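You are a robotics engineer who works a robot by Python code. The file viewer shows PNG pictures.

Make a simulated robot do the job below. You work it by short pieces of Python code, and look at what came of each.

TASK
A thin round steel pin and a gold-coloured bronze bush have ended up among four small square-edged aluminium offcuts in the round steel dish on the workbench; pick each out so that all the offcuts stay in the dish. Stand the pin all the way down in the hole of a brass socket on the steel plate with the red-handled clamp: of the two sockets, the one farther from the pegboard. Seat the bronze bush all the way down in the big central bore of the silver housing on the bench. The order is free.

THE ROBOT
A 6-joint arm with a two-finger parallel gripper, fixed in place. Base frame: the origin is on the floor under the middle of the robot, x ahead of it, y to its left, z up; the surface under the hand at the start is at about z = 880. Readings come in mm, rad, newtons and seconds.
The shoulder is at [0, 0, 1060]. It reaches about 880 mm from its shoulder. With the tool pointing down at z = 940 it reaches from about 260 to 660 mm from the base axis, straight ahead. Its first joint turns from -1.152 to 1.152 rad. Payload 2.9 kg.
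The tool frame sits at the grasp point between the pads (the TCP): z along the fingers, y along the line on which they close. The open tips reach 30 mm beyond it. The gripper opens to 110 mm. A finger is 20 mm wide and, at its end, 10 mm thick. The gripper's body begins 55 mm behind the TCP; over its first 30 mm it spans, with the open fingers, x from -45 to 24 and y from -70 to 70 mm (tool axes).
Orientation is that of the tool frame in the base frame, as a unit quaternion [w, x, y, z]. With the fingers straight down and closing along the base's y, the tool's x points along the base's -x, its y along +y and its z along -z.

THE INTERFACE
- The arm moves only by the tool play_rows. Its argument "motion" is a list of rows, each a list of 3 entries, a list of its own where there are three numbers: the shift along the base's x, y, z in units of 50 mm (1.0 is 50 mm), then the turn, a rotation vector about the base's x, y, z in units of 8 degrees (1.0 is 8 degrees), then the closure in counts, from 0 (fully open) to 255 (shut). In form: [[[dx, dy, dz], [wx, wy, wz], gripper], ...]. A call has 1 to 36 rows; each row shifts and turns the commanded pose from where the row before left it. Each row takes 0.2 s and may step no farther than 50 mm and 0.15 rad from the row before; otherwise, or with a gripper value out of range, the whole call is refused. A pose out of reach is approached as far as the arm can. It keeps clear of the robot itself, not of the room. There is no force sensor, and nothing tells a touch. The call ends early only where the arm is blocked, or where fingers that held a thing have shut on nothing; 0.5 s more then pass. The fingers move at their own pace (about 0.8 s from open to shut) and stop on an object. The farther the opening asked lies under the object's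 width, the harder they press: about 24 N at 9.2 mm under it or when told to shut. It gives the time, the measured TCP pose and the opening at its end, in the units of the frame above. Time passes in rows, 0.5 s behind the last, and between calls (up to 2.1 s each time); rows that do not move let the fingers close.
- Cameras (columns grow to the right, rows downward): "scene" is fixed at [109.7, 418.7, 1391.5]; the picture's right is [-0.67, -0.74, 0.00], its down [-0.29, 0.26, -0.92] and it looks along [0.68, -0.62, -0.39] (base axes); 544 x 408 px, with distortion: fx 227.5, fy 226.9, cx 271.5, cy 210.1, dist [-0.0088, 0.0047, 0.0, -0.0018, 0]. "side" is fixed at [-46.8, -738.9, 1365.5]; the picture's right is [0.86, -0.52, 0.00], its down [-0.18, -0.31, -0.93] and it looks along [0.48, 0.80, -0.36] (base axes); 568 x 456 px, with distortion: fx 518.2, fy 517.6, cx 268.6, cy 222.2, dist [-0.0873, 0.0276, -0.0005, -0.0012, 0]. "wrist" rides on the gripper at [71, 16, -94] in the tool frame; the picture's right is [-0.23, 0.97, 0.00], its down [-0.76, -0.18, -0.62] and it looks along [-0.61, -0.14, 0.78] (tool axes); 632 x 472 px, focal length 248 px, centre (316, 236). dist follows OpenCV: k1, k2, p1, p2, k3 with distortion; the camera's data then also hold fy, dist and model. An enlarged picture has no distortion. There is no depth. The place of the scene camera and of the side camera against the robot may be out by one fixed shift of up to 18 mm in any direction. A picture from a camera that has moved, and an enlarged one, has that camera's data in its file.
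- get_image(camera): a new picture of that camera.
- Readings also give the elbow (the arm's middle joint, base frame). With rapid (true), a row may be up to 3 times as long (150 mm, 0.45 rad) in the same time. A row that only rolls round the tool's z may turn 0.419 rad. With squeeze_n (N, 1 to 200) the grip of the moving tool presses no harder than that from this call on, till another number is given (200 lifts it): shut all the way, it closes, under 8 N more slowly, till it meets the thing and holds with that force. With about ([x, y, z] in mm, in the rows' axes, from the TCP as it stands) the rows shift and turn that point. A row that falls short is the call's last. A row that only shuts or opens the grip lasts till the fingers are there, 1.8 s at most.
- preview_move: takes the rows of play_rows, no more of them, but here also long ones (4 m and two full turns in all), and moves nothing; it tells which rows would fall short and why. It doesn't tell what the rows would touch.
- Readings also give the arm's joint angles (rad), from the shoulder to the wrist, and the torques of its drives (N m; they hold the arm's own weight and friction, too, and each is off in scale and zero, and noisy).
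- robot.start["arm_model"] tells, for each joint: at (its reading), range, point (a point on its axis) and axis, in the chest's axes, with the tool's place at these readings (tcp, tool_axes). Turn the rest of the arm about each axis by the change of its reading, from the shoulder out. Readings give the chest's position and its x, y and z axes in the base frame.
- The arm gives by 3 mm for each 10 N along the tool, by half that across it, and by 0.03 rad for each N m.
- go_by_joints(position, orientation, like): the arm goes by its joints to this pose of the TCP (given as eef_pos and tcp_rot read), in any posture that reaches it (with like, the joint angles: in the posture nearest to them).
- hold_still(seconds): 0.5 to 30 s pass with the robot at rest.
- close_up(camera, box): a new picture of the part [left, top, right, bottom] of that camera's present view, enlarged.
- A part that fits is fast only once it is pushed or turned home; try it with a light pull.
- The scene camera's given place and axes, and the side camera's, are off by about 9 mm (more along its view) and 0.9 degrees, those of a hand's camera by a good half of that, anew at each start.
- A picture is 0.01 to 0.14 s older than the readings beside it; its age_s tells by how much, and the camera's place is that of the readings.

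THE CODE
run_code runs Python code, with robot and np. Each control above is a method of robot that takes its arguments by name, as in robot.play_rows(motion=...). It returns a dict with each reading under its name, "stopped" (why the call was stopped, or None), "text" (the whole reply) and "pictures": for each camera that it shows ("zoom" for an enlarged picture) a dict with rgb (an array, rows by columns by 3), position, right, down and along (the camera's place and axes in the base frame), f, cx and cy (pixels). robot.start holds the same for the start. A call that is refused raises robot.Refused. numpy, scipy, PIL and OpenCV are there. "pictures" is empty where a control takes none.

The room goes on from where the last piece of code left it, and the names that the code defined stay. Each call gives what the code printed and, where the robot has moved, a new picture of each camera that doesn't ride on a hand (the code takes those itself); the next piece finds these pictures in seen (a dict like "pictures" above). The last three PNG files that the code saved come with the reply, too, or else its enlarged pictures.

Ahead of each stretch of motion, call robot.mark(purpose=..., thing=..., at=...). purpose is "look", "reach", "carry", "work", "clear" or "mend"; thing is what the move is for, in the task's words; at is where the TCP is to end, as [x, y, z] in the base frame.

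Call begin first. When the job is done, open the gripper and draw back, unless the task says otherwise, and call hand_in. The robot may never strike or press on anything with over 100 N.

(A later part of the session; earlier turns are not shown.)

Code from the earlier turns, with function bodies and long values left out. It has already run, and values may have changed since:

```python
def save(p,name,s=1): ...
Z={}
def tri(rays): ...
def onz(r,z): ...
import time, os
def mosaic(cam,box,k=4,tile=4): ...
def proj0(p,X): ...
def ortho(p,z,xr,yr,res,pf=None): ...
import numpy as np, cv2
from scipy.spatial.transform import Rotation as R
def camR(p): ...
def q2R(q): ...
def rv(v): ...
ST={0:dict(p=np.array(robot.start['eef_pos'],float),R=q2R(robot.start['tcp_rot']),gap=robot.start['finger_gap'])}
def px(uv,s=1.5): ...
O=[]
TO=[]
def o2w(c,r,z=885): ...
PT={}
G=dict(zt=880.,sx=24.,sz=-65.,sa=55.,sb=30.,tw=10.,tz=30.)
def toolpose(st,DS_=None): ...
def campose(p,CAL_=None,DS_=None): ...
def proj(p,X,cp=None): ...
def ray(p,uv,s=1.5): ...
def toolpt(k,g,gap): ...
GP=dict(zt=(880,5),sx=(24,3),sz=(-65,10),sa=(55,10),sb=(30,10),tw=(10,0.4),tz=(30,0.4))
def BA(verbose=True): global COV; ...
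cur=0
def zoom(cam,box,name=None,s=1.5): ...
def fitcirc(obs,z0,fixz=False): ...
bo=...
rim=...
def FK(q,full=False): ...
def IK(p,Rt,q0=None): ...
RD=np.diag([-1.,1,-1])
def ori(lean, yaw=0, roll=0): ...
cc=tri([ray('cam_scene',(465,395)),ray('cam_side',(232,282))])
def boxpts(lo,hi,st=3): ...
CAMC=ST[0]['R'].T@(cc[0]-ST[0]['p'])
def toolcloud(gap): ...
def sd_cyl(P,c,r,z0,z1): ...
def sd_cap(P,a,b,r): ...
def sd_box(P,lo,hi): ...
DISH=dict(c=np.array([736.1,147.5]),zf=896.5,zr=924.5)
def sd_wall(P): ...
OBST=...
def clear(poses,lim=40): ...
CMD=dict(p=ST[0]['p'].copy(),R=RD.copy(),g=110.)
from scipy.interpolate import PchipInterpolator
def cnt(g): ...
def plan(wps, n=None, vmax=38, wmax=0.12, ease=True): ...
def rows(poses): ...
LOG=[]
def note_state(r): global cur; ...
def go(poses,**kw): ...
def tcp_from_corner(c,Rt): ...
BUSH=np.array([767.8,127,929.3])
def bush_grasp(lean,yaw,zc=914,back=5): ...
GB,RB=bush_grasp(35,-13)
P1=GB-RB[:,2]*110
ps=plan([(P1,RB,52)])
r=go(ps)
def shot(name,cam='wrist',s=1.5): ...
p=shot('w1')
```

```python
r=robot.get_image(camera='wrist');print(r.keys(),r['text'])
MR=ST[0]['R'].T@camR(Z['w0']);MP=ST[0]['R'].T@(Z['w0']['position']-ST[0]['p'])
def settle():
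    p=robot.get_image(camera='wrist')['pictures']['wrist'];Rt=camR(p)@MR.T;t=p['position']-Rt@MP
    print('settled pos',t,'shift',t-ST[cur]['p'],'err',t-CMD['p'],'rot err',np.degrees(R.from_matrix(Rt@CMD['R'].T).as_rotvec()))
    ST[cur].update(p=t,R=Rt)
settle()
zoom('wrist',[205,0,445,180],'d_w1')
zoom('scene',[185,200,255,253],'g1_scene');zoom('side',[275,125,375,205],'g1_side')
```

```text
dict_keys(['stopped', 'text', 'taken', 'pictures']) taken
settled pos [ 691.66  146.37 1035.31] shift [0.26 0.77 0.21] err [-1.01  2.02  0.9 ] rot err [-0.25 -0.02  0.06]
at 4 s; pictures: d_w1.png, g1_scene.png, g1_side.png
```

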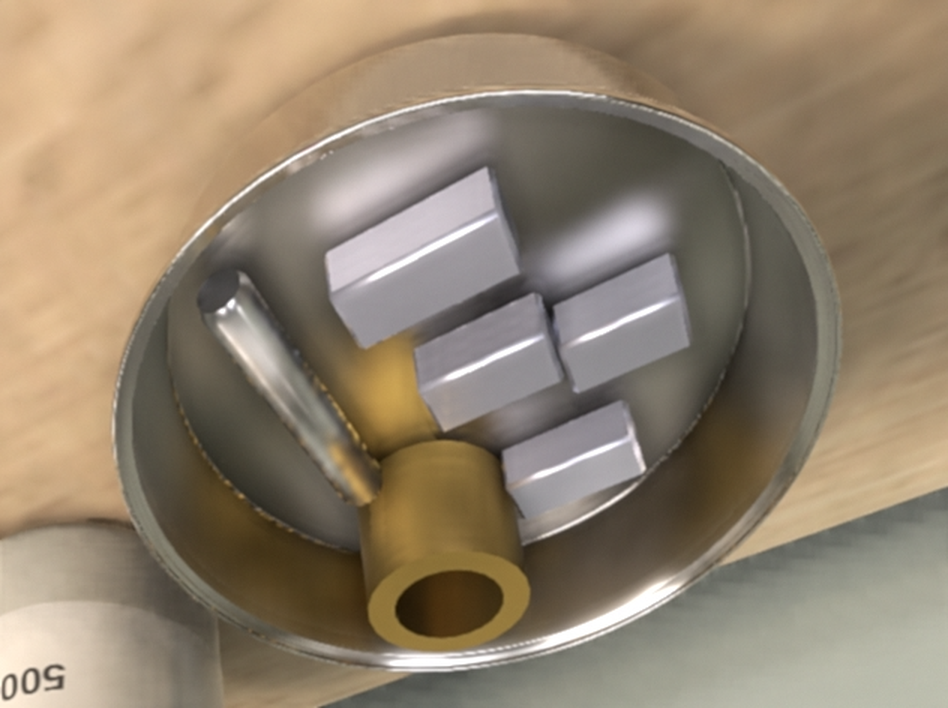

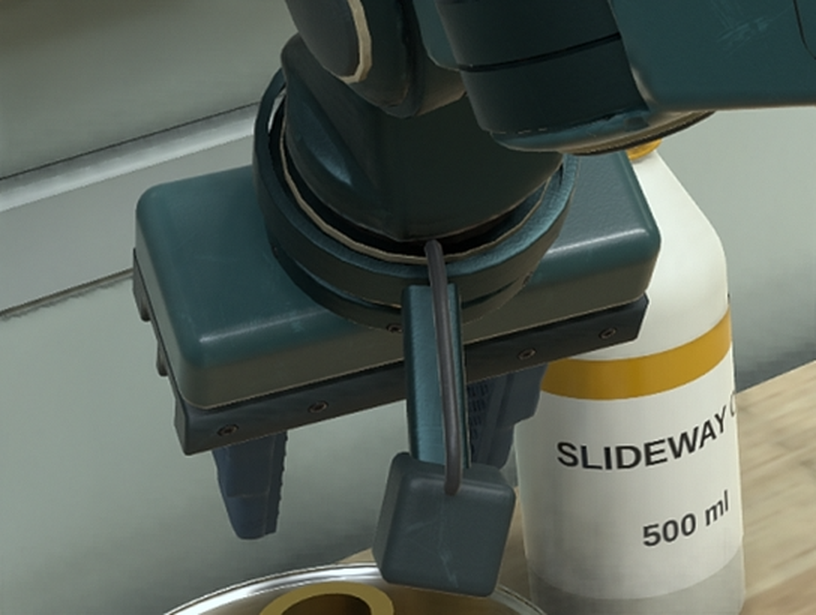

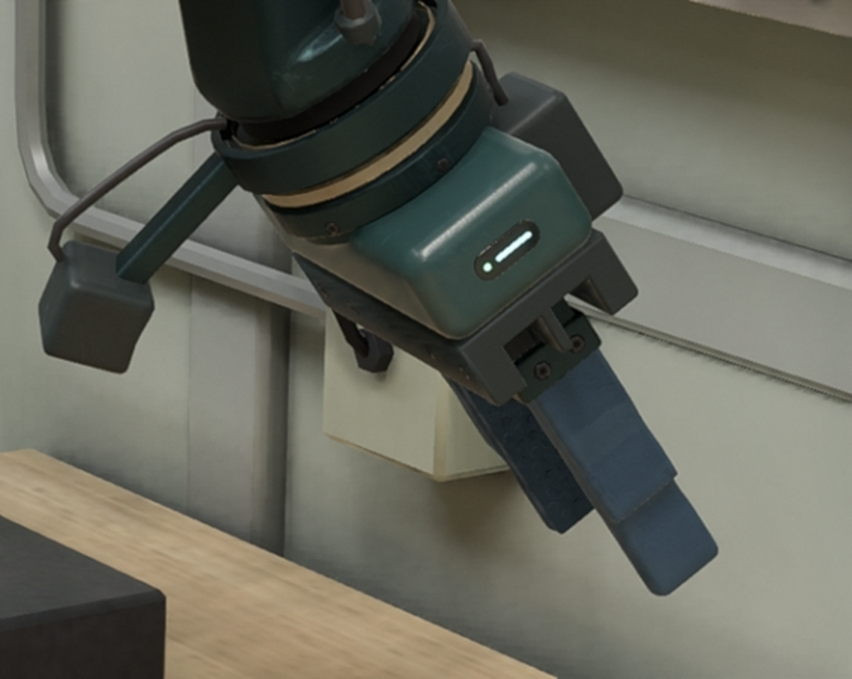

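```python
print('pred bush',(proj(Z['d_w1'],BUSH)+.5)*1.5-.5)
_tp=toolpt
def toolpt(k,g,gap):
    if k=='L': return np.array([g['Lx'],g['Ly'],g['Lz']])
    return _tp(k,g,gap)
G.update(Lx=8.,Ly=-56.,Lz=-88.);GP.update(Lx=(8,10),Ly=(-56,3),Lz=(-88,10))
TO+=[('g_side','L',px((526,141)),0.7),('g1_side','L',px((487,267)),0.7)]
for k,uv in [('s+a',(228,430)),('s+b',(318,407)),('s-b',(527,354)),('s-a',(607,333))]: TO.append(('g1_scene',k,px(uv),1.0))
def add(k,obs,sg=1.0):
    for n,uv,s in obs: O.append((n,k,px(uv,s),sg))
add('bush0',[('d1_scene',(549,229),2),('d1_side',(815,323),2),('d_w1',(449,602.5),1.5)],1.0)
add('o4a',[('d1_scene',(690,505),2),('d_w1',(360,347),1.5)],1.5)
add('o4b',[('d1_scene',(504,596),2),('d1_side',(307,437),2),('d_w1',(521,270),1.5)],1.5)
add('o3a',[('d1_scene',(579,444),2),('d1_side',(573,461),2),('d_w1',(444,432),1.5)],1.5)
add('o2a',[('d1_scene',(260,570),2),('d1_side',(370,343),2),('d_w1',(690,344),1.5)],1.5)
add('o1a',[('d1_scene',(269,441),2),('d1_side',(602,339),2),('d_w1',(645,472),1.5)],1.5)
Z['M_w1']=mosaic('wrist',[0,0,632,280],k=2,tile=2)
def patch(p,c,half,res):
    a=np.arange(-half,half+1e-6,res);Gd=np.stack(list(np.meshgrid(c[0]+a,c[1]+a,indexing='ij'))+[np.full((len(a),len(a)),G['zt'])],-1)
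    o,Rc,f=campose(p)
    if ((Gd-o)@Rc[:,2]).min()<20: return None
    uv=proj(p,Gd).astype(np.float32);h,w=p['rgb'].shape[:2]
    if uv.min()<3 or uv[...,0].max()>w-4 or uv[...,1].max()>h-4: return None
    im=cv2.remap(p['rgb'].astype(np.uint8),uv[...,0],uv[...,1],cv2.INTER_LINEAR).astype(np.float32)
    wood=(im[...,0]>im[...,2]+12)&(im[...,0]>90)&(im[...,1]>0.68*im[...,0])&(im[...,2]>0.42*im[...,0])
    if wood.mean()<0.93 or im.mean(2).min()<60: return None
    g=np.log(im[...,2]+10);return cv2.GaussianBlur(g,(0,0),1.0/res)-cv2.GaussianBlur(g,(0,0),5/res)
GRID={f'T{x}_{y}':np.array([x,y]) for x in range(160,860,36) for y in range(-600,420,36)}
REF={}
def match(new,refs,half=20,srch=5,res=0.4,thr=0.7):
    cnt_=0;ds=[]
    have={(o[0],o[1]) for o in O}
    for k,c in GRID.items():
        if (new,k) in have: continue
        b=patch(Z[new],c,half+srch,res)
        if b is None: continue
        best=None
        for rn in refs:
            if k in REF and (rn,k) not in have: continue
            cr=onz(ray(rn,[o[2] for o in O if o[0]==rn and o[1]==k][0],1),G['zt'])[:2] if k in REF else c
            a=patch(Z[rn],cr,half,res)
            if a is None: continue
            m=cv2.matchTemplate(b,a,cv2.TM_CCOEFF_NORMED);i,j=np.unravel_index(m.argmax(),m.shape)
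            if m.max()<thr or min(i,j)<2 or max(i,j)>m.shape[0]-3: continue
            if best is None or m.max()>best[0]:
                di=0.5*(m[i-1,j]-m[i+1,j])/(m[i-1,j]-2*m[i,j]+m[i+1,j]);dj=0.5*(m[i,j-1]-m[i,j+1])/(m[i,j-1]-2*m[i,j]+m[i,j+1])
                best=(m.max(),rn,np.array([i+di,j+dj])*res-srch)
        if best is None: continue
        _,rn,d=best
        def ob(n,cc):
            X=np.r_[cc,G['zt']];uv=proj(Z[n],X);s=np.mean([np.linalg.norm(proj(Z[n],X+e)-uv) for e in np.eye(3)[:2]]);O.append((n,k,tuple(uv),max(0.5,0.3*s)))
        if k not in REF: REF[k]=rn;ob(rn,c)
        ob(new,c+d);cnt_+=1;ds.append(d)
    print(new,'matched',cnt_,np.mean(ds,0) if ds else '')
BA(False)
match('M_scene',['M_w0']);match('M_side',['M_w0','M_scene']);match('M_w1',['M_w0','M_scene','M_side'])
t=time.time();BA();print(time.time()-t)
```

```text
pred bush [432.16 605.98]
M_scene matched 140 [0.03 0.24]
M_side matched 163 [-0.13  0.33]
M_w1 matched 57 [ 1.09 -1.45]
scene [-19.4    3.77  29.33] [-0.9  -0.53  0.44] 0.03 | sd [0.85 0.46 0.97] [0.02 0.07 0.03] 0.1
side [ 9.99  4.69 19.87] [ 0.36 -0.07  0.04] -0.04 | sd [1.06 0.54 1.72] [0.01 0.06 0.03] 0.15
wrist [  1.06  -1.67 -15.23] [ 0.03  0.23 -0.45] -0.01 | sd [0.17 0.36 0.43] [0.08 0.07 0.06] 0.09
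st 0 [0.23 0.16 0.13] [ 0.01 -0.04 -0.02]
st 1 [-0.25 -0.17 -0.11] [ 0.11  0.03 -0.01]
{'zt': (879.86, 0.58), 'sx': (23.02, 0.22), 'sz': (-63.94, 0.43), 'sa': (45.81, 0.16), 'sb': (25.09, 0.14), 'tw': (9.78, 0.12), 'tz': (29.85, 0.39), 'Lx': (5.87, 0.46), 'Ly': (-56.16, 0.73), 'Lz': (-87.5, 0.51)}
{'sock_scene': (5, 0.25), 'sock_side': (5, 0.45), 'sock_w': (4, 0.51), 'h_scene': (8, 0.3), 'h_side': (8, 0.32), 'h_w': (8, 0.41), 'M_scene': (230, 0.48), 'M_side': (174, 0.9), 'M_w0': (158, 0.48), 'd1_scene': (6, 0.52), 'd1_side': (5, 0.27), 'd_w1': (6, 0.52), 'M_w1': (57, 0.36)}
tool res [ 1.2 -1.3  1.7  0.5 -2.2 -0.2 -1.8 -1.   0.2 -1.3 -0.9 -0.3 -0.8 -0.4  0.1 -1.1 -0.1  0.5 -0.4  0.1 -0.  -0.  -0.4 -0.  -0.   0.5  0.2  0.6  0.2  0.2 -0.4
  0.3  0.2 -0.3 -0.   0.1 -0.1 -0.5 -0.1 -0.1 -0.2 -0.3  0.4  0.2 -0.5  0.2 -0.3  0.1 -0.9  0.1  0.2  0.2]
bolt1 [435.96 -24.75 903.98] [0.47 0.46 0.63]
bolt2 [246.49 -25.32 903.99] [0.52 0.59 0.63]
bore [ 569.3  -300.14  929.39] [0.58 0.56 0.64]
bush0 [773.22 129.54 925.65] [0.67 0.5  0.61]
hc1 [ 536.92 -219.25  897.7 ] [0.5  0.49 0.61]
hc1b [ 536.26 -219.6   880.03] [0.53 0.49 0.69]
hc2 [ 624.55 -232.52  897.69] [0.64 0.59 0.62]
hc3 [ 514.34 -367.42  897.73] [0.63 0.65 0.62]
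hc4 [ 602.7  -380.67  897.73] [0.66 0.65 0.62]
hh1 [ 548.37 -237.28  906.83] [0.51 0.5  0.6 ]
hh2 [ 607.69 -246.14  906.82] [0.62 0.59 0.62]
hh3 [ 531.26 -353.81  906.83] [0.63 0.64 0.61]
hh4 [ 590.14 -362.62  906.84] [0.64 0.63 0.61]
o1a [778.85 182.25 905.06] [0.82 0.57 0.71]
o2a [746.88 198.75 905.32] [0.78 0.54 0.71]
o3a [741.23 144.22 905.51] [0.73 0.54 0.69]
o4a [713.35 138.36 905.32] [2.08 1.02 2.17]
o4b [713.71 172.45 905.24] [0.7  0.51 0.7 ]
pc1 [449.89 -38.21 898.6 ] [0.5  0.48 0.7 ]
sockA [291.27  -0.17 924.85] [0.46 0.48 0.61]
sockB [371.24  -0.02 924.85] [0.45 0.46 0.61]
0.6466407775878906
at 4 s; pictures: 089_zoom.png, 090_zoom.png, 091_zoom.png
```

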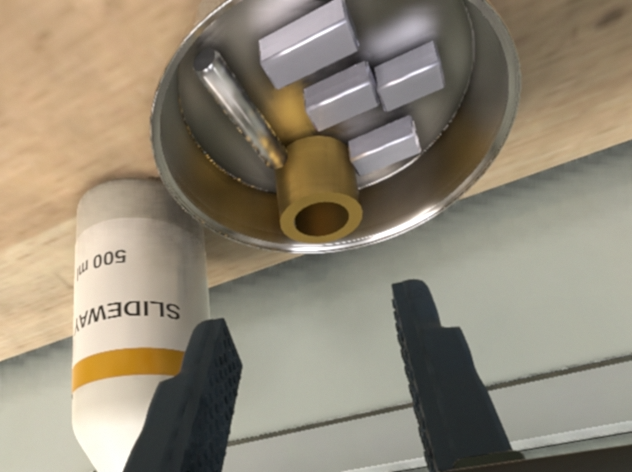

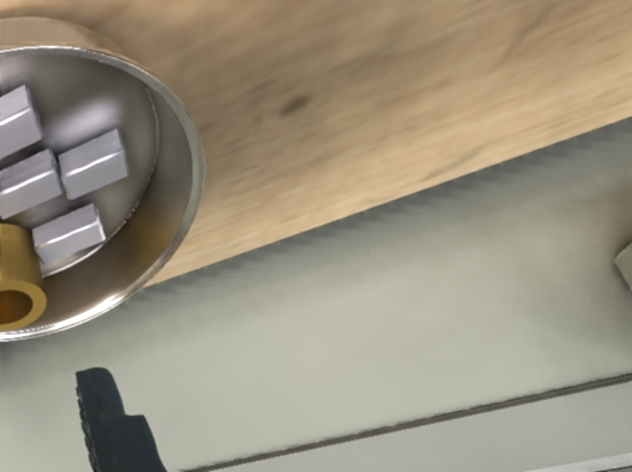

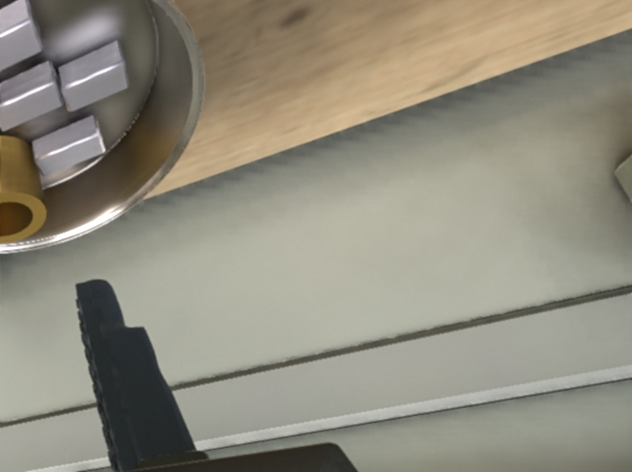

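```python
def toolpt(k,g,gap):
    if k=='L': return np.array([g['Lx'],g['Ly'],g['Lz']])
    return _tp(k,g,gap+2*g['tg'])
G['tg']=0.3;GP['tg']=(0.3,0.4)
BA()
def remeasure():
    global bo,rim
    bo=fitcirc([('d1_scene',2,[(429,245),(668,210),(580,165),(515,296),(470,193),(625,268)]),('d1_side',2,[(675,317),(957,330),(800,277),(830,371)]),('d_w1',1.5,[(368,612),(530,592),(455,552),(440,651)])],926);print('bush outer',bo)
    rim=fitcirc([('d1_scene',2,[(67,470),(986,320),(620,133),(420,681),(150,310),(300,203),(850,172),(900,505),(700,625),(160,625)]),('d1_side',2,[(41,330),(1069,390),(480,178),(640,542),(200,210),(850,232),(250,492),(950,505)]),('d_w1',1.5,[(112,430),(842,330),(530,90),(440,671)])],922);print('rim',rim)
    print('floor',fitcirc([('d1_scene',2,[(168,590),(200,500),(270,425),(420,343),(700,307),(850,355),(925,445)]),('d_w1',1.5,[(750,250),(735,185),(725,370),(660,462),(560,527),(330,545),(240,497),(185,420)])],893))
    print('pin near end',tri([ray('d1_scene',(862,535),2),ray('d_w1',(218,291))]))
remeasure()
for z in [898.5,899.5]:
    print([onz(ray('d_w1',uv),z) for uv in [(200,315),(245,275),(356,505),(383,465),(218,291)]])
    print(onz(ray('d1_scene',(678,380),2),z),onz(ray('d1_scene',(790,430),2),z),onz(ray('d1_scene',(745,485),2),z))
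print('cap',tri([ray('bot_scene',(299,97)),ray('bot_side',(458,78))]),'handle end',tri([ray('cl_scene',(278,104)),ray('cl_side',(686,158))]))
zoom('wrist',[235,55,335,130],'pin_w1')
```

```text
scene [-19.07   3.65  28.08] [-0.91 -0.55  0.42] 0.05 | sd [0.85 0.46 1.04] [0.02 0.07 0.03] 0.1
side [ 9.98  4.53 18.41] [ 0.35 -0.1   0.04] -0.01 | sd [1.06 0.54 1.78] [0.01 0.06 0.03] 0.15
wrist [  0.94  -1.67 -16.07] [ 0.04  0.26 -0.46] 0.03 | sd [0.17 0.37 0.49] [0.08 0.07 0.06] 0.09
st 0 [ 0.06 -0.    0.1 ] [-0.01 -0.03 -0.01]
st 1 [-0.09 -0.   -0.09] [ 0.11  0.02 -0.02]
{'zt': (879.93, 0.58), 'sx': (23.38, 0.24), 'sz': (-64.44, 0.45), 'sa': (45.91, 0.16), 'sb': (25.14, 0.14), 'tw': (9.8, 0.12), 'tz': (29.92, 0.39), 'Lx': (6.15, 0.46), 'Ly': (-56.12, 0.73), 'Lz': (-87.98, 0.53), 'tg': (0.71, 0.18)}
{'sock_scene': (5, 0.25), 'sock_side': (5, 0.46), 'sock_w': (4, 0.52), 'h_scene': (8, 0.29), 'h_side': (8, 0.31), 'h_w': (8, 0.4), 'M_scene': (230, 0.48), 'M_side': (174, 0.89), 'M_w0': (158, 0.48), 'd1_scene': (6, 0.52), 'd1_side': (5, 0.27), 'd_w1': (6, 0.52), 'M_w1': (57, 0.36)}
tool res [-0.  -0.8  0.4  0.8 -0.4 -0.1 -0.2 -1.2 -0.1 -0.9 -1.3  0.  -0.7  0.2  0.1 -0.5 -0.1  0.4 -0.4  0.  -0.1 -0.1 -0.6 -0.1 -0.1  0.4  0.1  0.5  0.3  0.1 -0.3
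  0.1  0.3 -0.4  0.  -0.  -0.  -0.6  0.  -0.2 -0.3 -0.4  0.5  0.2 -0.6  0.1 -0.3  0.1 -0.7  0.1  0.5  0.2]
bolt1 [435.44 -24.69 904.07] [0.5  0.46 0.63]
bolt2 [245.77 -25.36 904.09] [0.56 0.59 0.62]
bore [ 569.06 -300.3   929.5 ] [0.58 0.56 0.64]
bush0 [772.9  129.91 925.76] [0.68 0.51 0.61]
hc1 [ 536.61 -219.34  897.79] [0.51 0.49 0.61]
hc1b [ 535.94 -219.69  880.1 ] [0.53 0.49 0.69]
hc2 [ 624.32 -232.58  897.78] [0.64 0.58 0.62]
hc3 [ 514.08 -367.69  897.81] [0.64 0.66 0.61]
hc4 [ 602.55 -380.9   897.81] [0.66 0.65 0.61]
hh1 [ 548.08 -237.38  906.92] [0.52 0.5  0.6 ]
hh2 [ 607.45 -246.22  906.91] [0.63 0.59 0.62]
hh3 [ 531.01 -354.06  906.92] [0.63 0.65 0.61]
hh4 [ 589.97 -362.83  906.93] [0.64 0.63 0.61]
o1a [778.5  182.67 905.15] [0.83 0.58 0.71]
o2a [746.49 199.17 905.41] [0.79 0.56 0.71]
o3a [740.87 144.58 905.6 ] [0.74 0.54 0.69]
o4a [712.92 138.73 905.45] [2.08 1.03 2.17]
o4b [713.31 172.83 905.33] [0.71 0.52 0.7 ]
pc1 [449.38 -38.16 898.69] [0.52 0.48 0.7 ]
sockA [290.57  -0.14 924.96] [0.5  0.48 0.61]
sockB [370.64   0.04 924.97] [0.49 0.46 0.61]
bush outer (array([773.1 , 129.81, 925.82,  20.21]), 0.24)
rim (array([740.95, 150.51, 921.05,  75.49]), 0.81)
floor (array([738.86, 151.17, 893.57,  63.06]), 0.21)
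pin near end (array([692.76, 118.95, 900.38]), [0.2, 0.2])
[array([696.61, 112.36, 898.5 ]), array([693.91, 124.7 , 898.5 ]), array([758.76, 113.97, 898.5 ]), array([750.3 , 125.87, 898.5 ]), array([694.13, 118.38, 898.5 ])]
[753.87 118.38 898.5 ] [727.96 111.36 898.5 ] [719.91 125.05 898.5 ]
[array([695.9 , 112.82, 899.5 ]), array([693.21, 125.1 , 899.5 ]), array([757.7 , 114.43, 899.5 ]), array([749.29, 126.26, 899.5 ]), array([693.44, 118.81, 899.5 ])]
[752.59 119.   899.5 ] [726.74 112.   899.5 ] [718.7  125.66 899.5 ]
cap (array([ 769.87,   20.48, 1070.8 ]), [0.1, 0.1]) handle end (array([530.23, 123.86, 995.17]), [0.4, 0.4])
at 4 s; pictures: pin_w1.png
```

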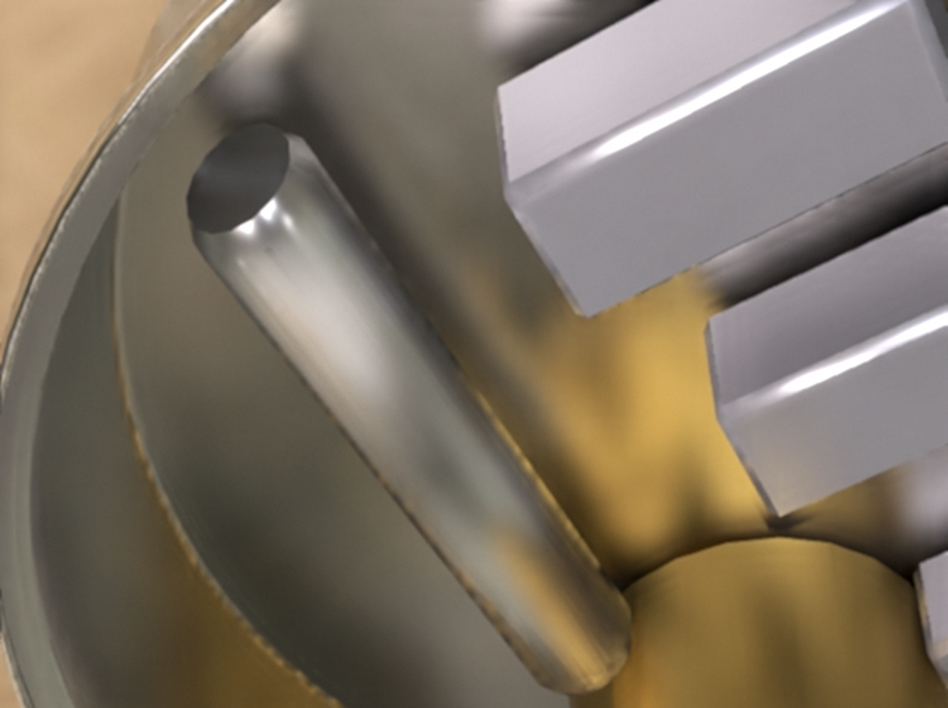

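```python
BUSH=np.array([773.0,129.85,925.8])
DISH.update(c=np.array([740.0,150.8]),zf=893.0,zr=921.0)
OBST.update({'bottle':lambda P:np.minimum(sd_cyl(P,[769.9,20.5],35,880,1030),sd_cyl(P,[769.9,20.5],22,880,1072)),
 'handle':lambda P:sd_cap(P,[420,124,947],[530,124,995.2],13),'clamparm':lambda P:sd_cap(P,[410,123,910],[397,123,988],20),
 'floor':lambda P:sd_cyl(P,DISH['c'],63,880,DISH['zf']),'table':lambda P:P[:,2]-880,
 'o1':lambda P:sd_box(P,[765.3,151,893],[778.5,182.7,905.4]),'o2':lambda P:sd_box(P,[733.4,173,893],[746.5,199.2,905.4]),
 'o3':lambda P:sd_box(P,[728,144.5,893],[741,173,905.4]),'o4':lambda P:sd_box(P,[700.2,138.6,893],[713.3,172.8,905.4]),
 'bush':lambda P:sd_cyl(P,BUSH[:2],20.2,893,925.8),'pin':lambda P:sd_cap(P,[697,119,899.5],[750,120,899.5],6.2),
 'sockA':lambda P:sd_cyl(P,PT['sockA'][:2],16,880,925),'sockB':lambda P:sd_cyl(P,PT['sockB'][:2],16,880,925),
 'housing':lambda P:sd_cyl(P,PT['bore'][:2],37,880,929.5)})
GB,RB=bush_grasp(36,-13,zc=910.5,back=4)
ps=plan([(GB-RB[:,2]*35,RB,52),(GB,RB,52)],n=7);print(GB,clear(ps,20),IK(GB,RB),IK(GB+[0,0,40],RB));print(robot.preview_move(motion=rows(ps))['text'])
robot.mark(purpose='reach',thing='bronze bush',at=GB.tolist())
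r=go(ps);settle()
zoom('wrist',[190,60,450,255],'d_w2');zoom('side',[305,170,405,250],'g2_side');zoom('scene',[180,225,250,278],'g2_scene')
```

```text
[759.8  132.9  940.65] {('f+', 'wall'): 16.8, ('f+', 'floor'): 17.5, ('f+', 'o1'): 5.1, ('f+', 'bush'): 5.8, ('f-', 'wall'): 3.5, ('f-', 'floor'): 17.5, ('f-', 'bush'): 5.7, ('f-', 'pin'): 16.4, ('body', 'bottle'): 13.5} (array([-0.28,  1.25,  0.  ,  0.57,  0.39,  0.72,  0.16]), 3.5189000358959735e-13) (array([-0.28,  1.22,  0.  ,  0.49,  0.43,  0.82,  0.1 ]), 1.895608275566712e-12)
every row is in reach
st 2 stopped None pos [758.2 133.  941.6] err [-1.6   0.1   0.95] rot err [-0.24  0.03  0.  ] gap 51.2 
 q [-0.279, 1.236, 0.0, 0.588, 0.391, 0.714, 0.157] tau [-0.01, -19.45, 0.35, -6.72, 0.2, -0.52, -0.01] t 5.4
settled pos [758.4  132.95 941.21] shift [ 0.2  -0.05 -0.39] err [-1.41  0.05  0.57] rot err [-0.22  0.    0.01]
at 5 s; pictures: scene, side, d_w2.png, g2_side.png, g2_scene.png
```

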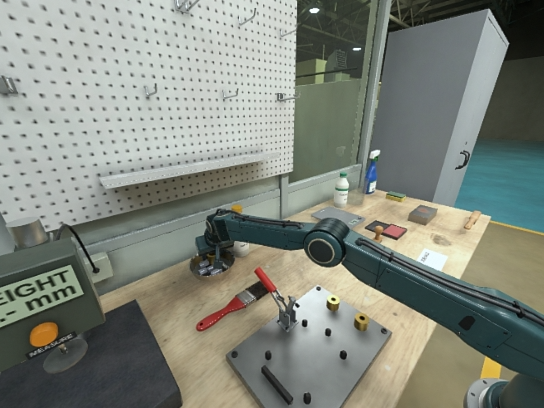

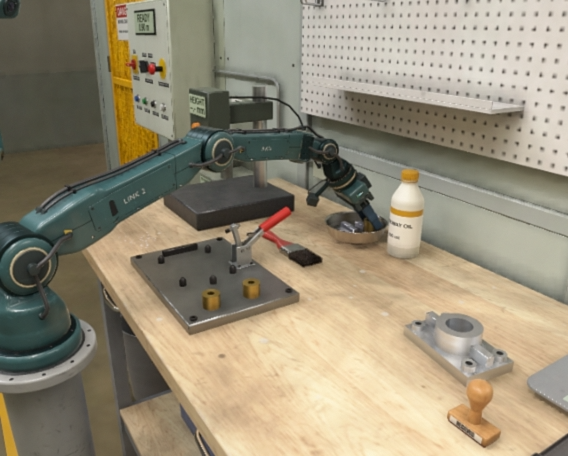

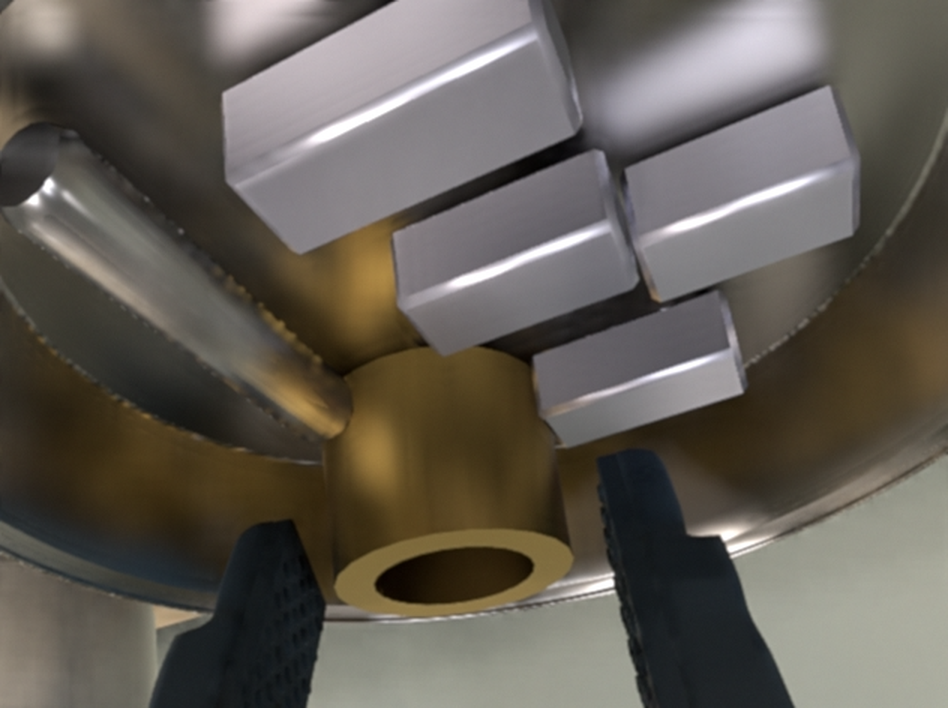

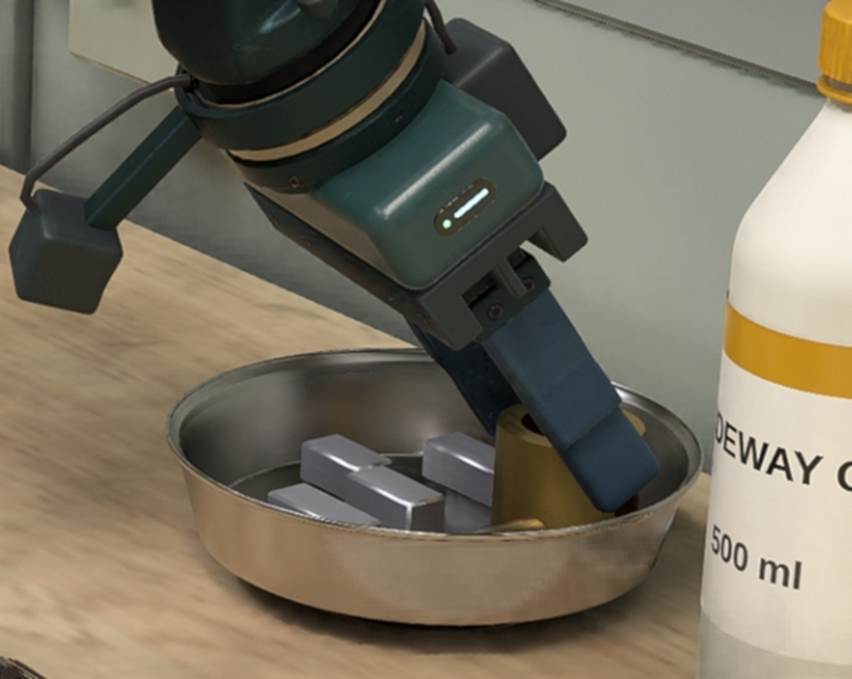

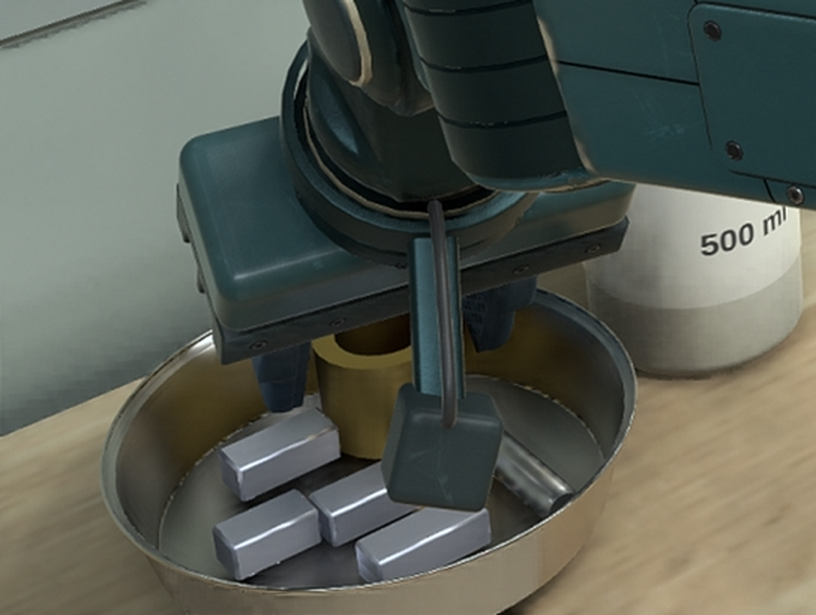

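```python
def pp(n,X,s=1.5): return (proj(Z[n],X)+.5)*s-.5
for k in ['bush0','o4a','o4b','o3a','o2a','o1a']: print(k,pp('d_w2',PT[k]))
add('o4a',[('d_w2',(301,255),1.5)],2);add('o4b',[('d_w2',(583,128),1.5)],3);add('o3a',[('d_w2',(444,356),1.5)],2);add('o2a',[('d_w2',(858,232),1.5)],3);add('o1a',[('d_w2',(746,391),1.5)],3)
TO.append(('g2_side','L',px((447,224)),0.7))
for k,uv in [('s+a',(259,345)),('s+b',(338,322)),('s-b',(521,269)),('s-a',(591,249))]: TO.append(('g2_scene',k,px(uv),1.0))
BA();remeasure()
c=fitcirc([('d_w2',1.5,[(335,586),(573,556),(480,529),(420,615),(400,541),(520,600)]),('d_w1',1.5,[(368,612),(530,592),(455,552),(440,651)])],926);print(c)
t,Rt=toolpose(cur);print('bush top in tool',Rt.T@(c[0][:3]-t),'corner',t+Rt@[10,0,30])
```

```text
bush0 [458.44 576.39]
o4a [299.03 248.36]
o4b [587.85 124.13]
o3a [445.76 353.33]
o2a [863.79 228.47]
o1a [752.84 387.44]
scene [-19.39   3.59  28.24] [-0.9  -0.52  0.44] 0.04 | sd [0.81 0.43 0.96] [0.02 0.06 0.03] 0.1
side [ 9.52  4.61 18.3 ] [ 0.35 -0.06  0.05] -0.03 | sd [1.   0.51 1.7 ] [0.01 0.06 0.03] 0.14
wrist [  0.99  -1.67 -16.06] [ 0.03  0.24 -0.45] 0.03 | sd [0.17 0.36 0.47] [0.08 0.06 0.06] 0.09
st 0 [ 0.05 -0.1   0.07] [ 0.   -0.04 -0.03]
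st 1 [ 0.2  -0.24 -0.13] [ 0.11  0.03 -0.03]
st 2 [-0.27  0.34  0.08] [-0.02  0.01 -0.04]
{'zt': (879.81, 0.51), 'sx': (23.35, 0.23), 'sz': (-64.44, 0.45), 'sa': (45.88, 0.14), 'sb': (25.15, 0.12), 'tw': (9.79, 0.12), 'tz': (29.92, 0.38), 'Lx': (6.32, 0.37), 'Ly': (-56.25, 0.64), 'Lz': (-88.07, 0.52), 'tg': (0.7, 0.18)}
{'sock_scene': (5, 0.25), 'sock_side': (5, 0.46), 'sock_w': (4, 0.52), 'h_scene': (8, 0.29), 'h_side': (8, 0.31), 'h_w': (8, 0.4), 'M_scene': (230, 0.48), 'M_side': (174, 0.9), 'M_w0': (158, 0.48), 'd1_scene': (6, 0.53), 'd1_side': (5, 0.28), 'd_w1': (6, 0.56), 'M_w1': (57, 0.36), 'd_w2': (5, 0.34)}
tool res [ 0.1 -0.7  0.5  0.8 -0.3 -0.2 -0.1 -1.2 -0.2 -0.9 -1.4  0.  -0.8  0.1  0.  -0.6  0.1  0.5 -0.4  0.1 -0.1 -0.1 -0.7 -0.  -0.1  0.4  0.1  0.5  0.2  0.1 -0.4
  0.2  0.3 -0.3  0.  -0.   0.  -0.5  0.  -0.2 -0.5 -0.5 -0.   0.4 -0.5  0.1 -0.3  0.  -0.8 -0.   0.3  0.1  0.8 -0.1  0.1  0.2 -0.1  0.4 -0.1  0.5  1.3 -0.1]
bolt1 [435.57 -24.83 903.96] [0.49 0.45 0.57]
bolt2 [245.86 -25.37 903.97] [0.54 0.59 0.57]
bore [ 569.04 -300.6   929.4 ] [0.55 0.52 0.59]
bush0 [773.26 129.57 925.65] [0.6  0.41 0.55]
hc1 [ 536.63 -219.6   897.67] [0.49 0.46 0.55]
hc1b [ 535.97 -219.95  879.98] [0.52 0.46 0.63]
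hc2 [ 624.37 -232.9   897.66] [0.61 0.55 0.56]
hc3 [ 514.   -367.96  897.7 ] [0.62 0.62 0.55]
hc4 [ 602.48 -381.24  897.7 ] [0.63 0.6  0.55]
hh1 [ 548.09 -237.66  906.81] [0.5  0.47 0.54]
hh2 [ 607.48 -246.54  906.8 ] [0.6  0.56 0.56]
hh3 [ 530.94 -354.35  906.81] [0.61 0.61 0.55]
hh4 [ 589.91 -363.16  906.82] [0.61 0.58 0.55]
o1a [778.87 182.25 905.07] [0.75 0.46 0.64]
o2a [746.9  198.87 905.29] [0.72 0.43 0.64]
o3a [741.27 144.31 905.48] [0.65 0.41 0.61]
o4a [713.55 138.53 905.36] [1.82 0.96 1.83]
o4b [713.66 172.57 905.18] [0.64 0.4  0.64]
pc1 [449.52 -38.31 898.57] [0.51 0.47 0.65]
sockA [290.69  -0.18 924.85] [0.49 0.47 0.55]
sockB [370.77  -0.05 924.86] [0.48 0.45 0.55]
bush outer (array([773.47, 129.47, 925.71,  20.22]), 0.25)
rim (array([741.31, 150.21, 920.94,  75.52]), 0.81)
floor (array([739.2 , 150.88, 893.48,  63.08]), 0.21)
pin near end (array([693.09, 118.66, 900.24]), [0.2, 0.2])
(array([773.91, 129.29, 925.35,  20.43]), 0.29)
bush top in tool [-3.79 -0.26 22.47] corner [767.42 131.   911.15]
at 5 s; pictures: none, as the robot has not moved
```

```python
robot.mark(purpose='reach',thing='bronze bush',at=GB.tolist())
r=go([(GB,RB,0)]);settle()
zoom('wrist',[255,130,375,220],'b_w3');zoom('side',[335,195,395,243],'g3_side')
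```

```text
st 3 stopped None pos [758.2 132.7 941.6] err [-1.6  -0.2   0.95] rot err [-0.21  0.03 -0.11] gap 40.0 
 q [-0.279, 1.236, 0.0, 0.59, 0.389, 0.712, 0.159] tau [-0.25, -19.81, 0.41, -6.38, 0.13, -0.6, 0.01] t 6.5
settled pos [758.38 132.68 941.23] shift [ 0.18 -0.02 -0.37] err [-1.43 -0.21  0.58] rot err [-0.16 -0.03 -0.05]
at 7 s; pictures: scene, side, b_w3.png, g3_side.png
```

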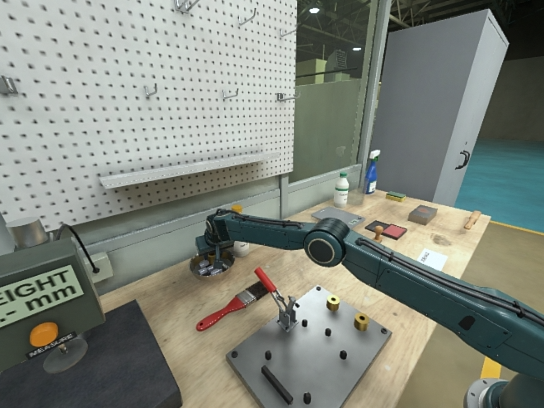

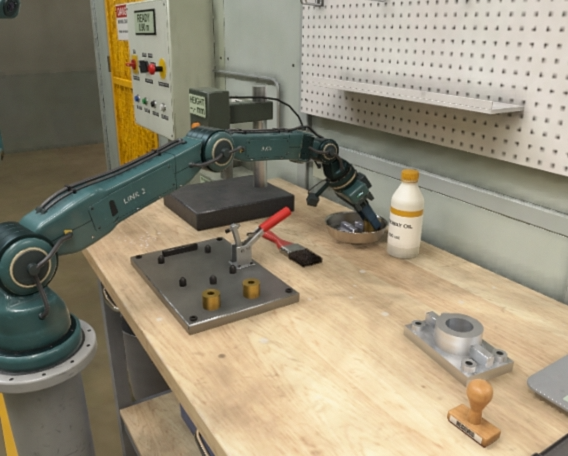

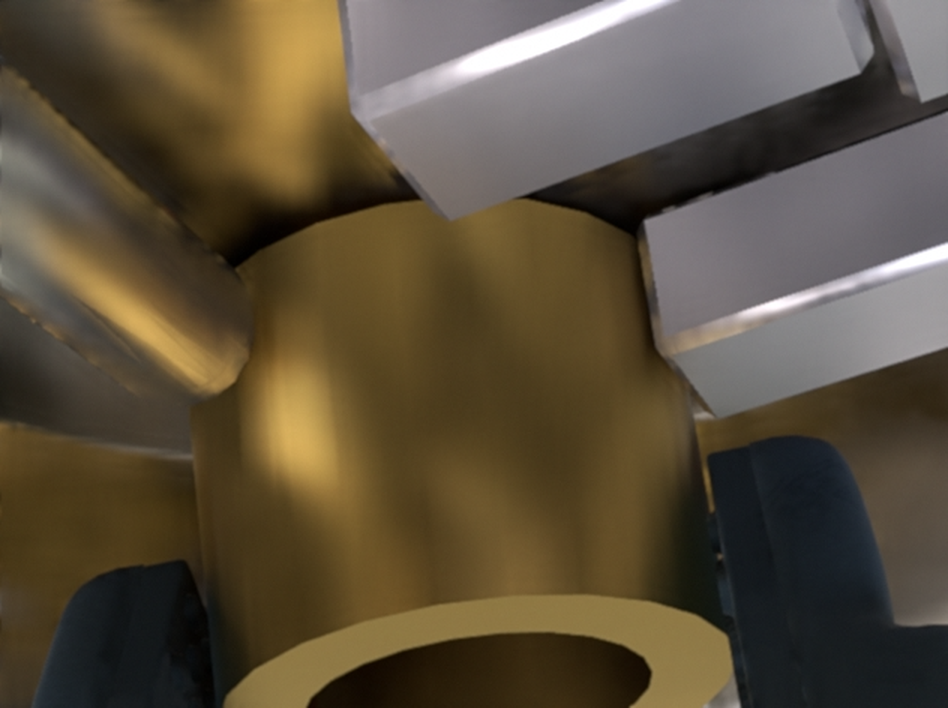

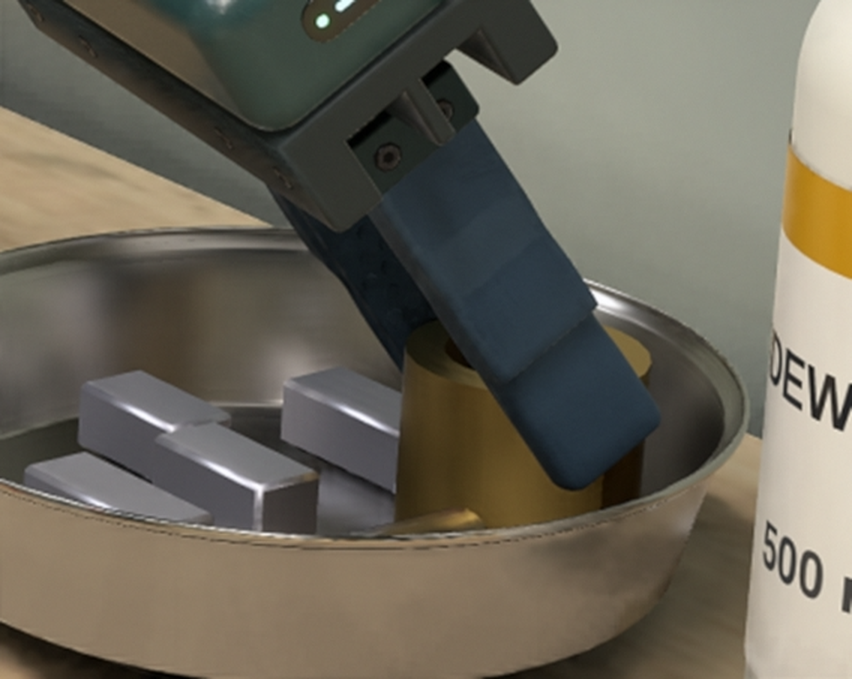

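```python
zoom('wrist',[255,145,385,242],'b_w3b',0)
t,Rt=toolpose(cur)
B_top=Rt.T@(np.array([773.5,129.45,925.6])-t);B_ax=Rt.T@np.array([0,0,1.]);BH=32.5
B_bot=B_top-BH*B_ax;print(B_top,B_ax)
RH=ori(36,-28)
HOV=PT['bore']+[0,0,18]-RH@B_bot
lift=[(GB+[0.3,0,3],RB,0),(GB+[0.5,0,9],RB,0),(GB+[0.5,0,19],RB,0)]
sv=dict(CMD);CMD.update(p=lift[-1][0],g=0)
rest=plan([(GB+[-12,3,55],RB,0),([655,105,1035],ori(36,-15),0),([590,-60,1035],ori(36,-21),0),(HOV+[2,25,20],RH,0),(HOV,RH,0)],vmax=36)
CMD.update(sv);ps=lift+rest
OBST.pop('bush')
print(len(ps),clear(ps,30))
ang=np.linspace(0,2*np.pi,24);e1=np.cross(B_ax,[0,1,0]);BC=np.concatenate([B_bot+h*B_ax+20.2*(np.outer(np.cos(ang),e1)+np.outer(np.sin(ang),[0,1,0])) for h in (0,16,32)])
print({n:round(min(f(BC@b.T+a).min() for a,b,g in ps[2:]),1) for n,f in OBST.items()})
pv=robot.preview_move(motion=rows(ps))['text'];print(pv)
if pv.startswith('every'):
    robot.mark(purpose='carry',thing='bronze bush',at=(HOV-[0,0,33]).tolist())
    r=go(ps);settle()
    zoom('wrist',[190,50,450,245],'h_w4');zoom('side',[400,255,520,351],'g4_side');zoom('scene',[305,205,365,250],'g4_scene')
```

```text
[-3.3   0.3  21.73] [-0.59 -0.   -0.81]
20 {('f+', 'wall'): 20.7, ('f+', 'floor'): 20.5, ('f+', 'o1'): 13.3, ('f+', 'o3'): 29.7, ('f+', 'pin'): 20.0, ('f-', 'wall'): 17.6, ('f-', 'floor'): 20.5, ('f-', 'o1'): 21.8, ('f-', 'pin'): 16.0, ('body', 'bottle'): 13.3}
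{'bottle': np.float64(54.3), 'handle': np.float64(96.0), 'clamparm': np.float64(207.9), 'wall': np.float64(6.7), 'floor': np.float64(18.5), 'table': np.float64(31.5), 'o1': np.float64(6.2), 'o2': np.float64(32.4), 'o3': np.float64(18.5), 'o4': np.float64(43.1), 'pin': np.float64(7.8), 'sockA': np.float64(291.2), 'sockB': np.float64(215.7), 'housing': np.float64(17.9), 'shelf': np.float64(202.3)}
every row is in reach
st 4 stopped stopped in row 14: the held thing left the tool; the commanded pose is now the measured one pos [ 580.4  -92.9 1033.9] err [ 25.14 200.8   38.36] rot err [ 0.07 -0.23  5.98] gap 0.0 
 q [0.08, 0.522, 0.0, 1.707, 0.183, 0.298, 0.195] tau [-0.87, -12.76, 0.3, -6.07, 0.18, -0.44, 0.08] t 9.7
settled pos [ 580.69  -91.28 1034.2 ] shift [0.29 1.62 0.3 ] err [ 25.43 202.42  38.66] rot err [-0.03 -0.37  6.05]
at 10 s; pictures: scene, side, h_w4.png, g4_side.png, g4_scene.png
```

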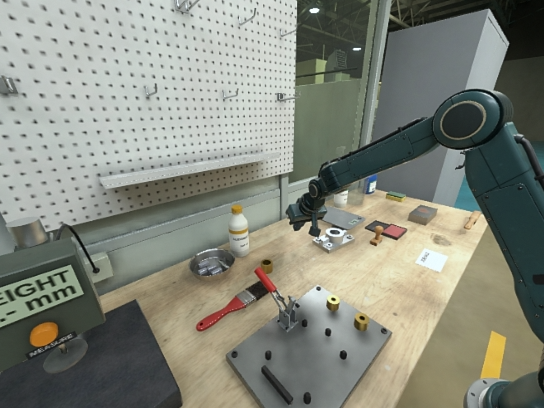

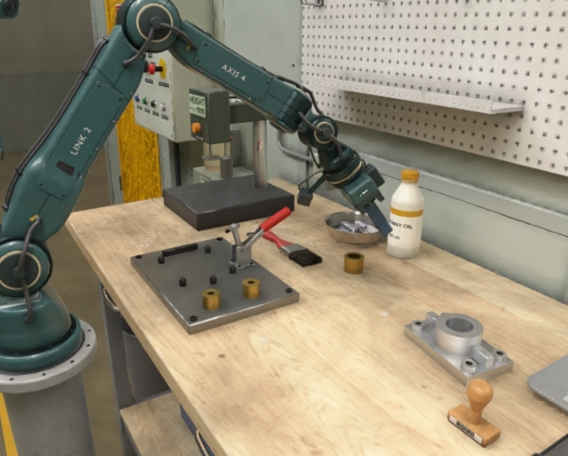

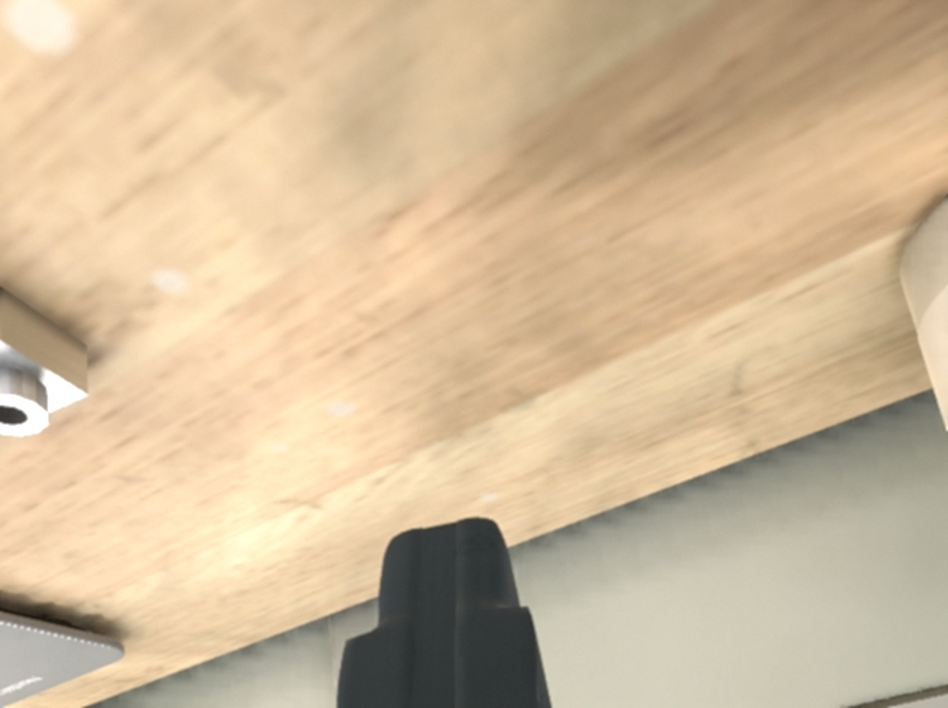

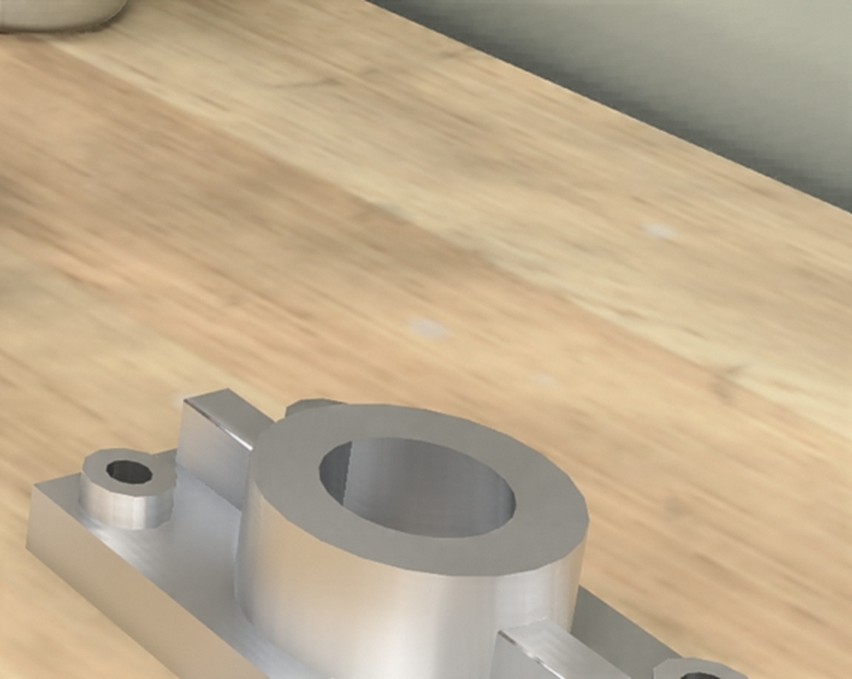

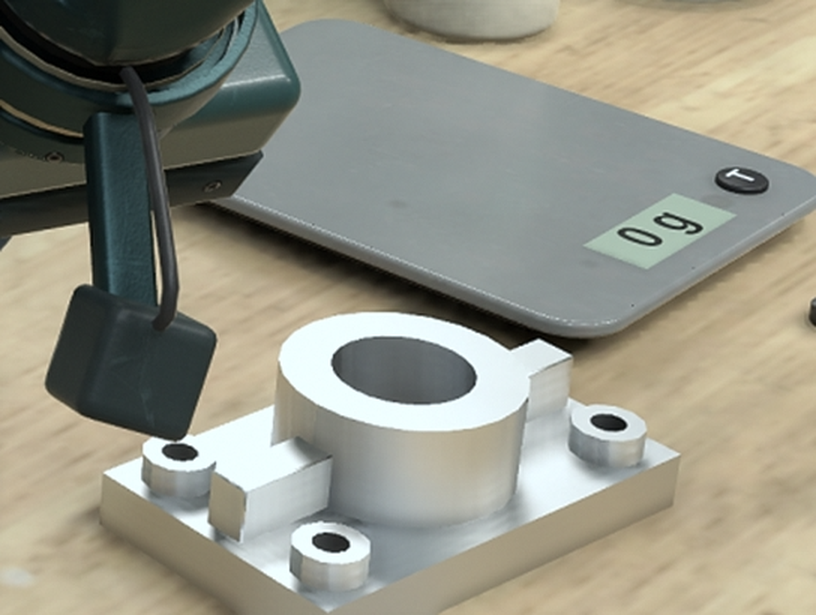

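```python
print(LOG[-1]['text'])
CMD.update(p=np.array(LOG[-1]['eef_pos']),R=q2R(LOG[-1]['tcp_rot']),g=0)
for i,(a,b,g) in enumerate(ps): print(i+1,a,IK(a,b)[0])
zoom('scene',[180,225,290,308],'m_scene',2);zoom('side',[280,195,400,291],'m_side',2);shot('w4')
```

```text
clock: 9.7
eef_pos: [580.4, -92.9, 1033.9]
tcp_rot: [0.305, 0.182, 0.933, -0.058]
finger_gap: 0.0
joint angles: [0.08, 0.522, 0.0, 1.707, 0.183, 0.298, 0.195]
joint torques: [-0.87, -12.76, 0.3, -6.07, 0.18, -0.44, 0.08]
elbow: [207.9, -19.6, 1362.1]
joints allow a turn about the tool's z of: [2.793, -3.142]
chest position: [-0.1, 0.7, 1059.5]
chest axes: [[1.0, 0.0, 0.0], [0.0, 1.0, 0.0], [0.0, 0.0, 1.0]]
stopped in row 14: the held thing left the tool; the commanded pose is now the measured one
1 [760.1  132.9  943.65] [-0.28  1.25  0.    0.56  0.39  0.73  0.15]
2 [760.3  132.9  949.65] [-0.28  1.24  0.    0.55  0.4   0.75  0.14]
3 [760.3  132.9  959.65] [-0.28  1.24  0.    0.53  0.41  0.77  0.13]
4 [756.79 134.85 975.4 ] [-0.28  1.2   0.    0.55  0.42  0.78  0.12]
5 [ 743.    135.57 1000.71] [-0.29  1.1   0.    0.68  0.41  0.75  0.14]
6 [ 710.73  128.48 1019.56] [-0.29  0.94  0.    0.95  0.38  0.65  0.2 ]
7 [ 673.12  115.22 1032.21] [-0.29  0.8   0.    1.2   0.37  0.56  0.25]
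8 [ 648.65   99.03 1035.  ] [-0.28  0.72  0.    1.34  0.35  0.5   0.28]
9 [ 631.52   73.11 1035.  ] [-0.24  0.66  0.    1.45  0.33  0.45  0.29]
10 [ 616.97   38.46 1035.  ] [-0.18  0.61  0.    1.54  0.31  0.4   0.28]
11 [ 604.78   -0.6  1035.  ] [-0.11  0.57  0.    1.61  0.27  0.36  0.27]
12 [ 594.75  -39.71 1035.  ] [-0.03  0.55  0.    1.66  0.24  0.34  0.24]
13 [ 586.56  -75.47 1034.9 ] [0.04 0.53 0.   1.68 0.21 0.32 0.21]
14 [ 579.28 -111.85 1033.94] [0.12 0.53 0.   1.7  0.17 0.3  0.18]
15 [ 572.79 -149.11 1031.88] [0.19 0.53 0.   1.7  0.14 0.3  0.15]
16 [ 567.14 -186.21 1028.65] [0.27 0.54 0.   1.68 0.11 0.29 0.12]
17 [ 562.37 -222.09 1024.17] [0.34 0.57 0.   1.66 0.08 0.29 0.09]
18 [ 558.55 -255.69 1018.36] [0.41 0.6  0.   1.63 0.05 0.29 0.05]
19 [ 556.04 -282.76 1006.42] [0.46 0.63 0.   1.6  0.01 0.28 0.02]
20 [ 555.26 -293.7   995.54] [0.49 0.66 0.   1.59 0.   0.26 0.  ]
at 10 s; pictures: m_scene.png, m_side.png, w4.png
```

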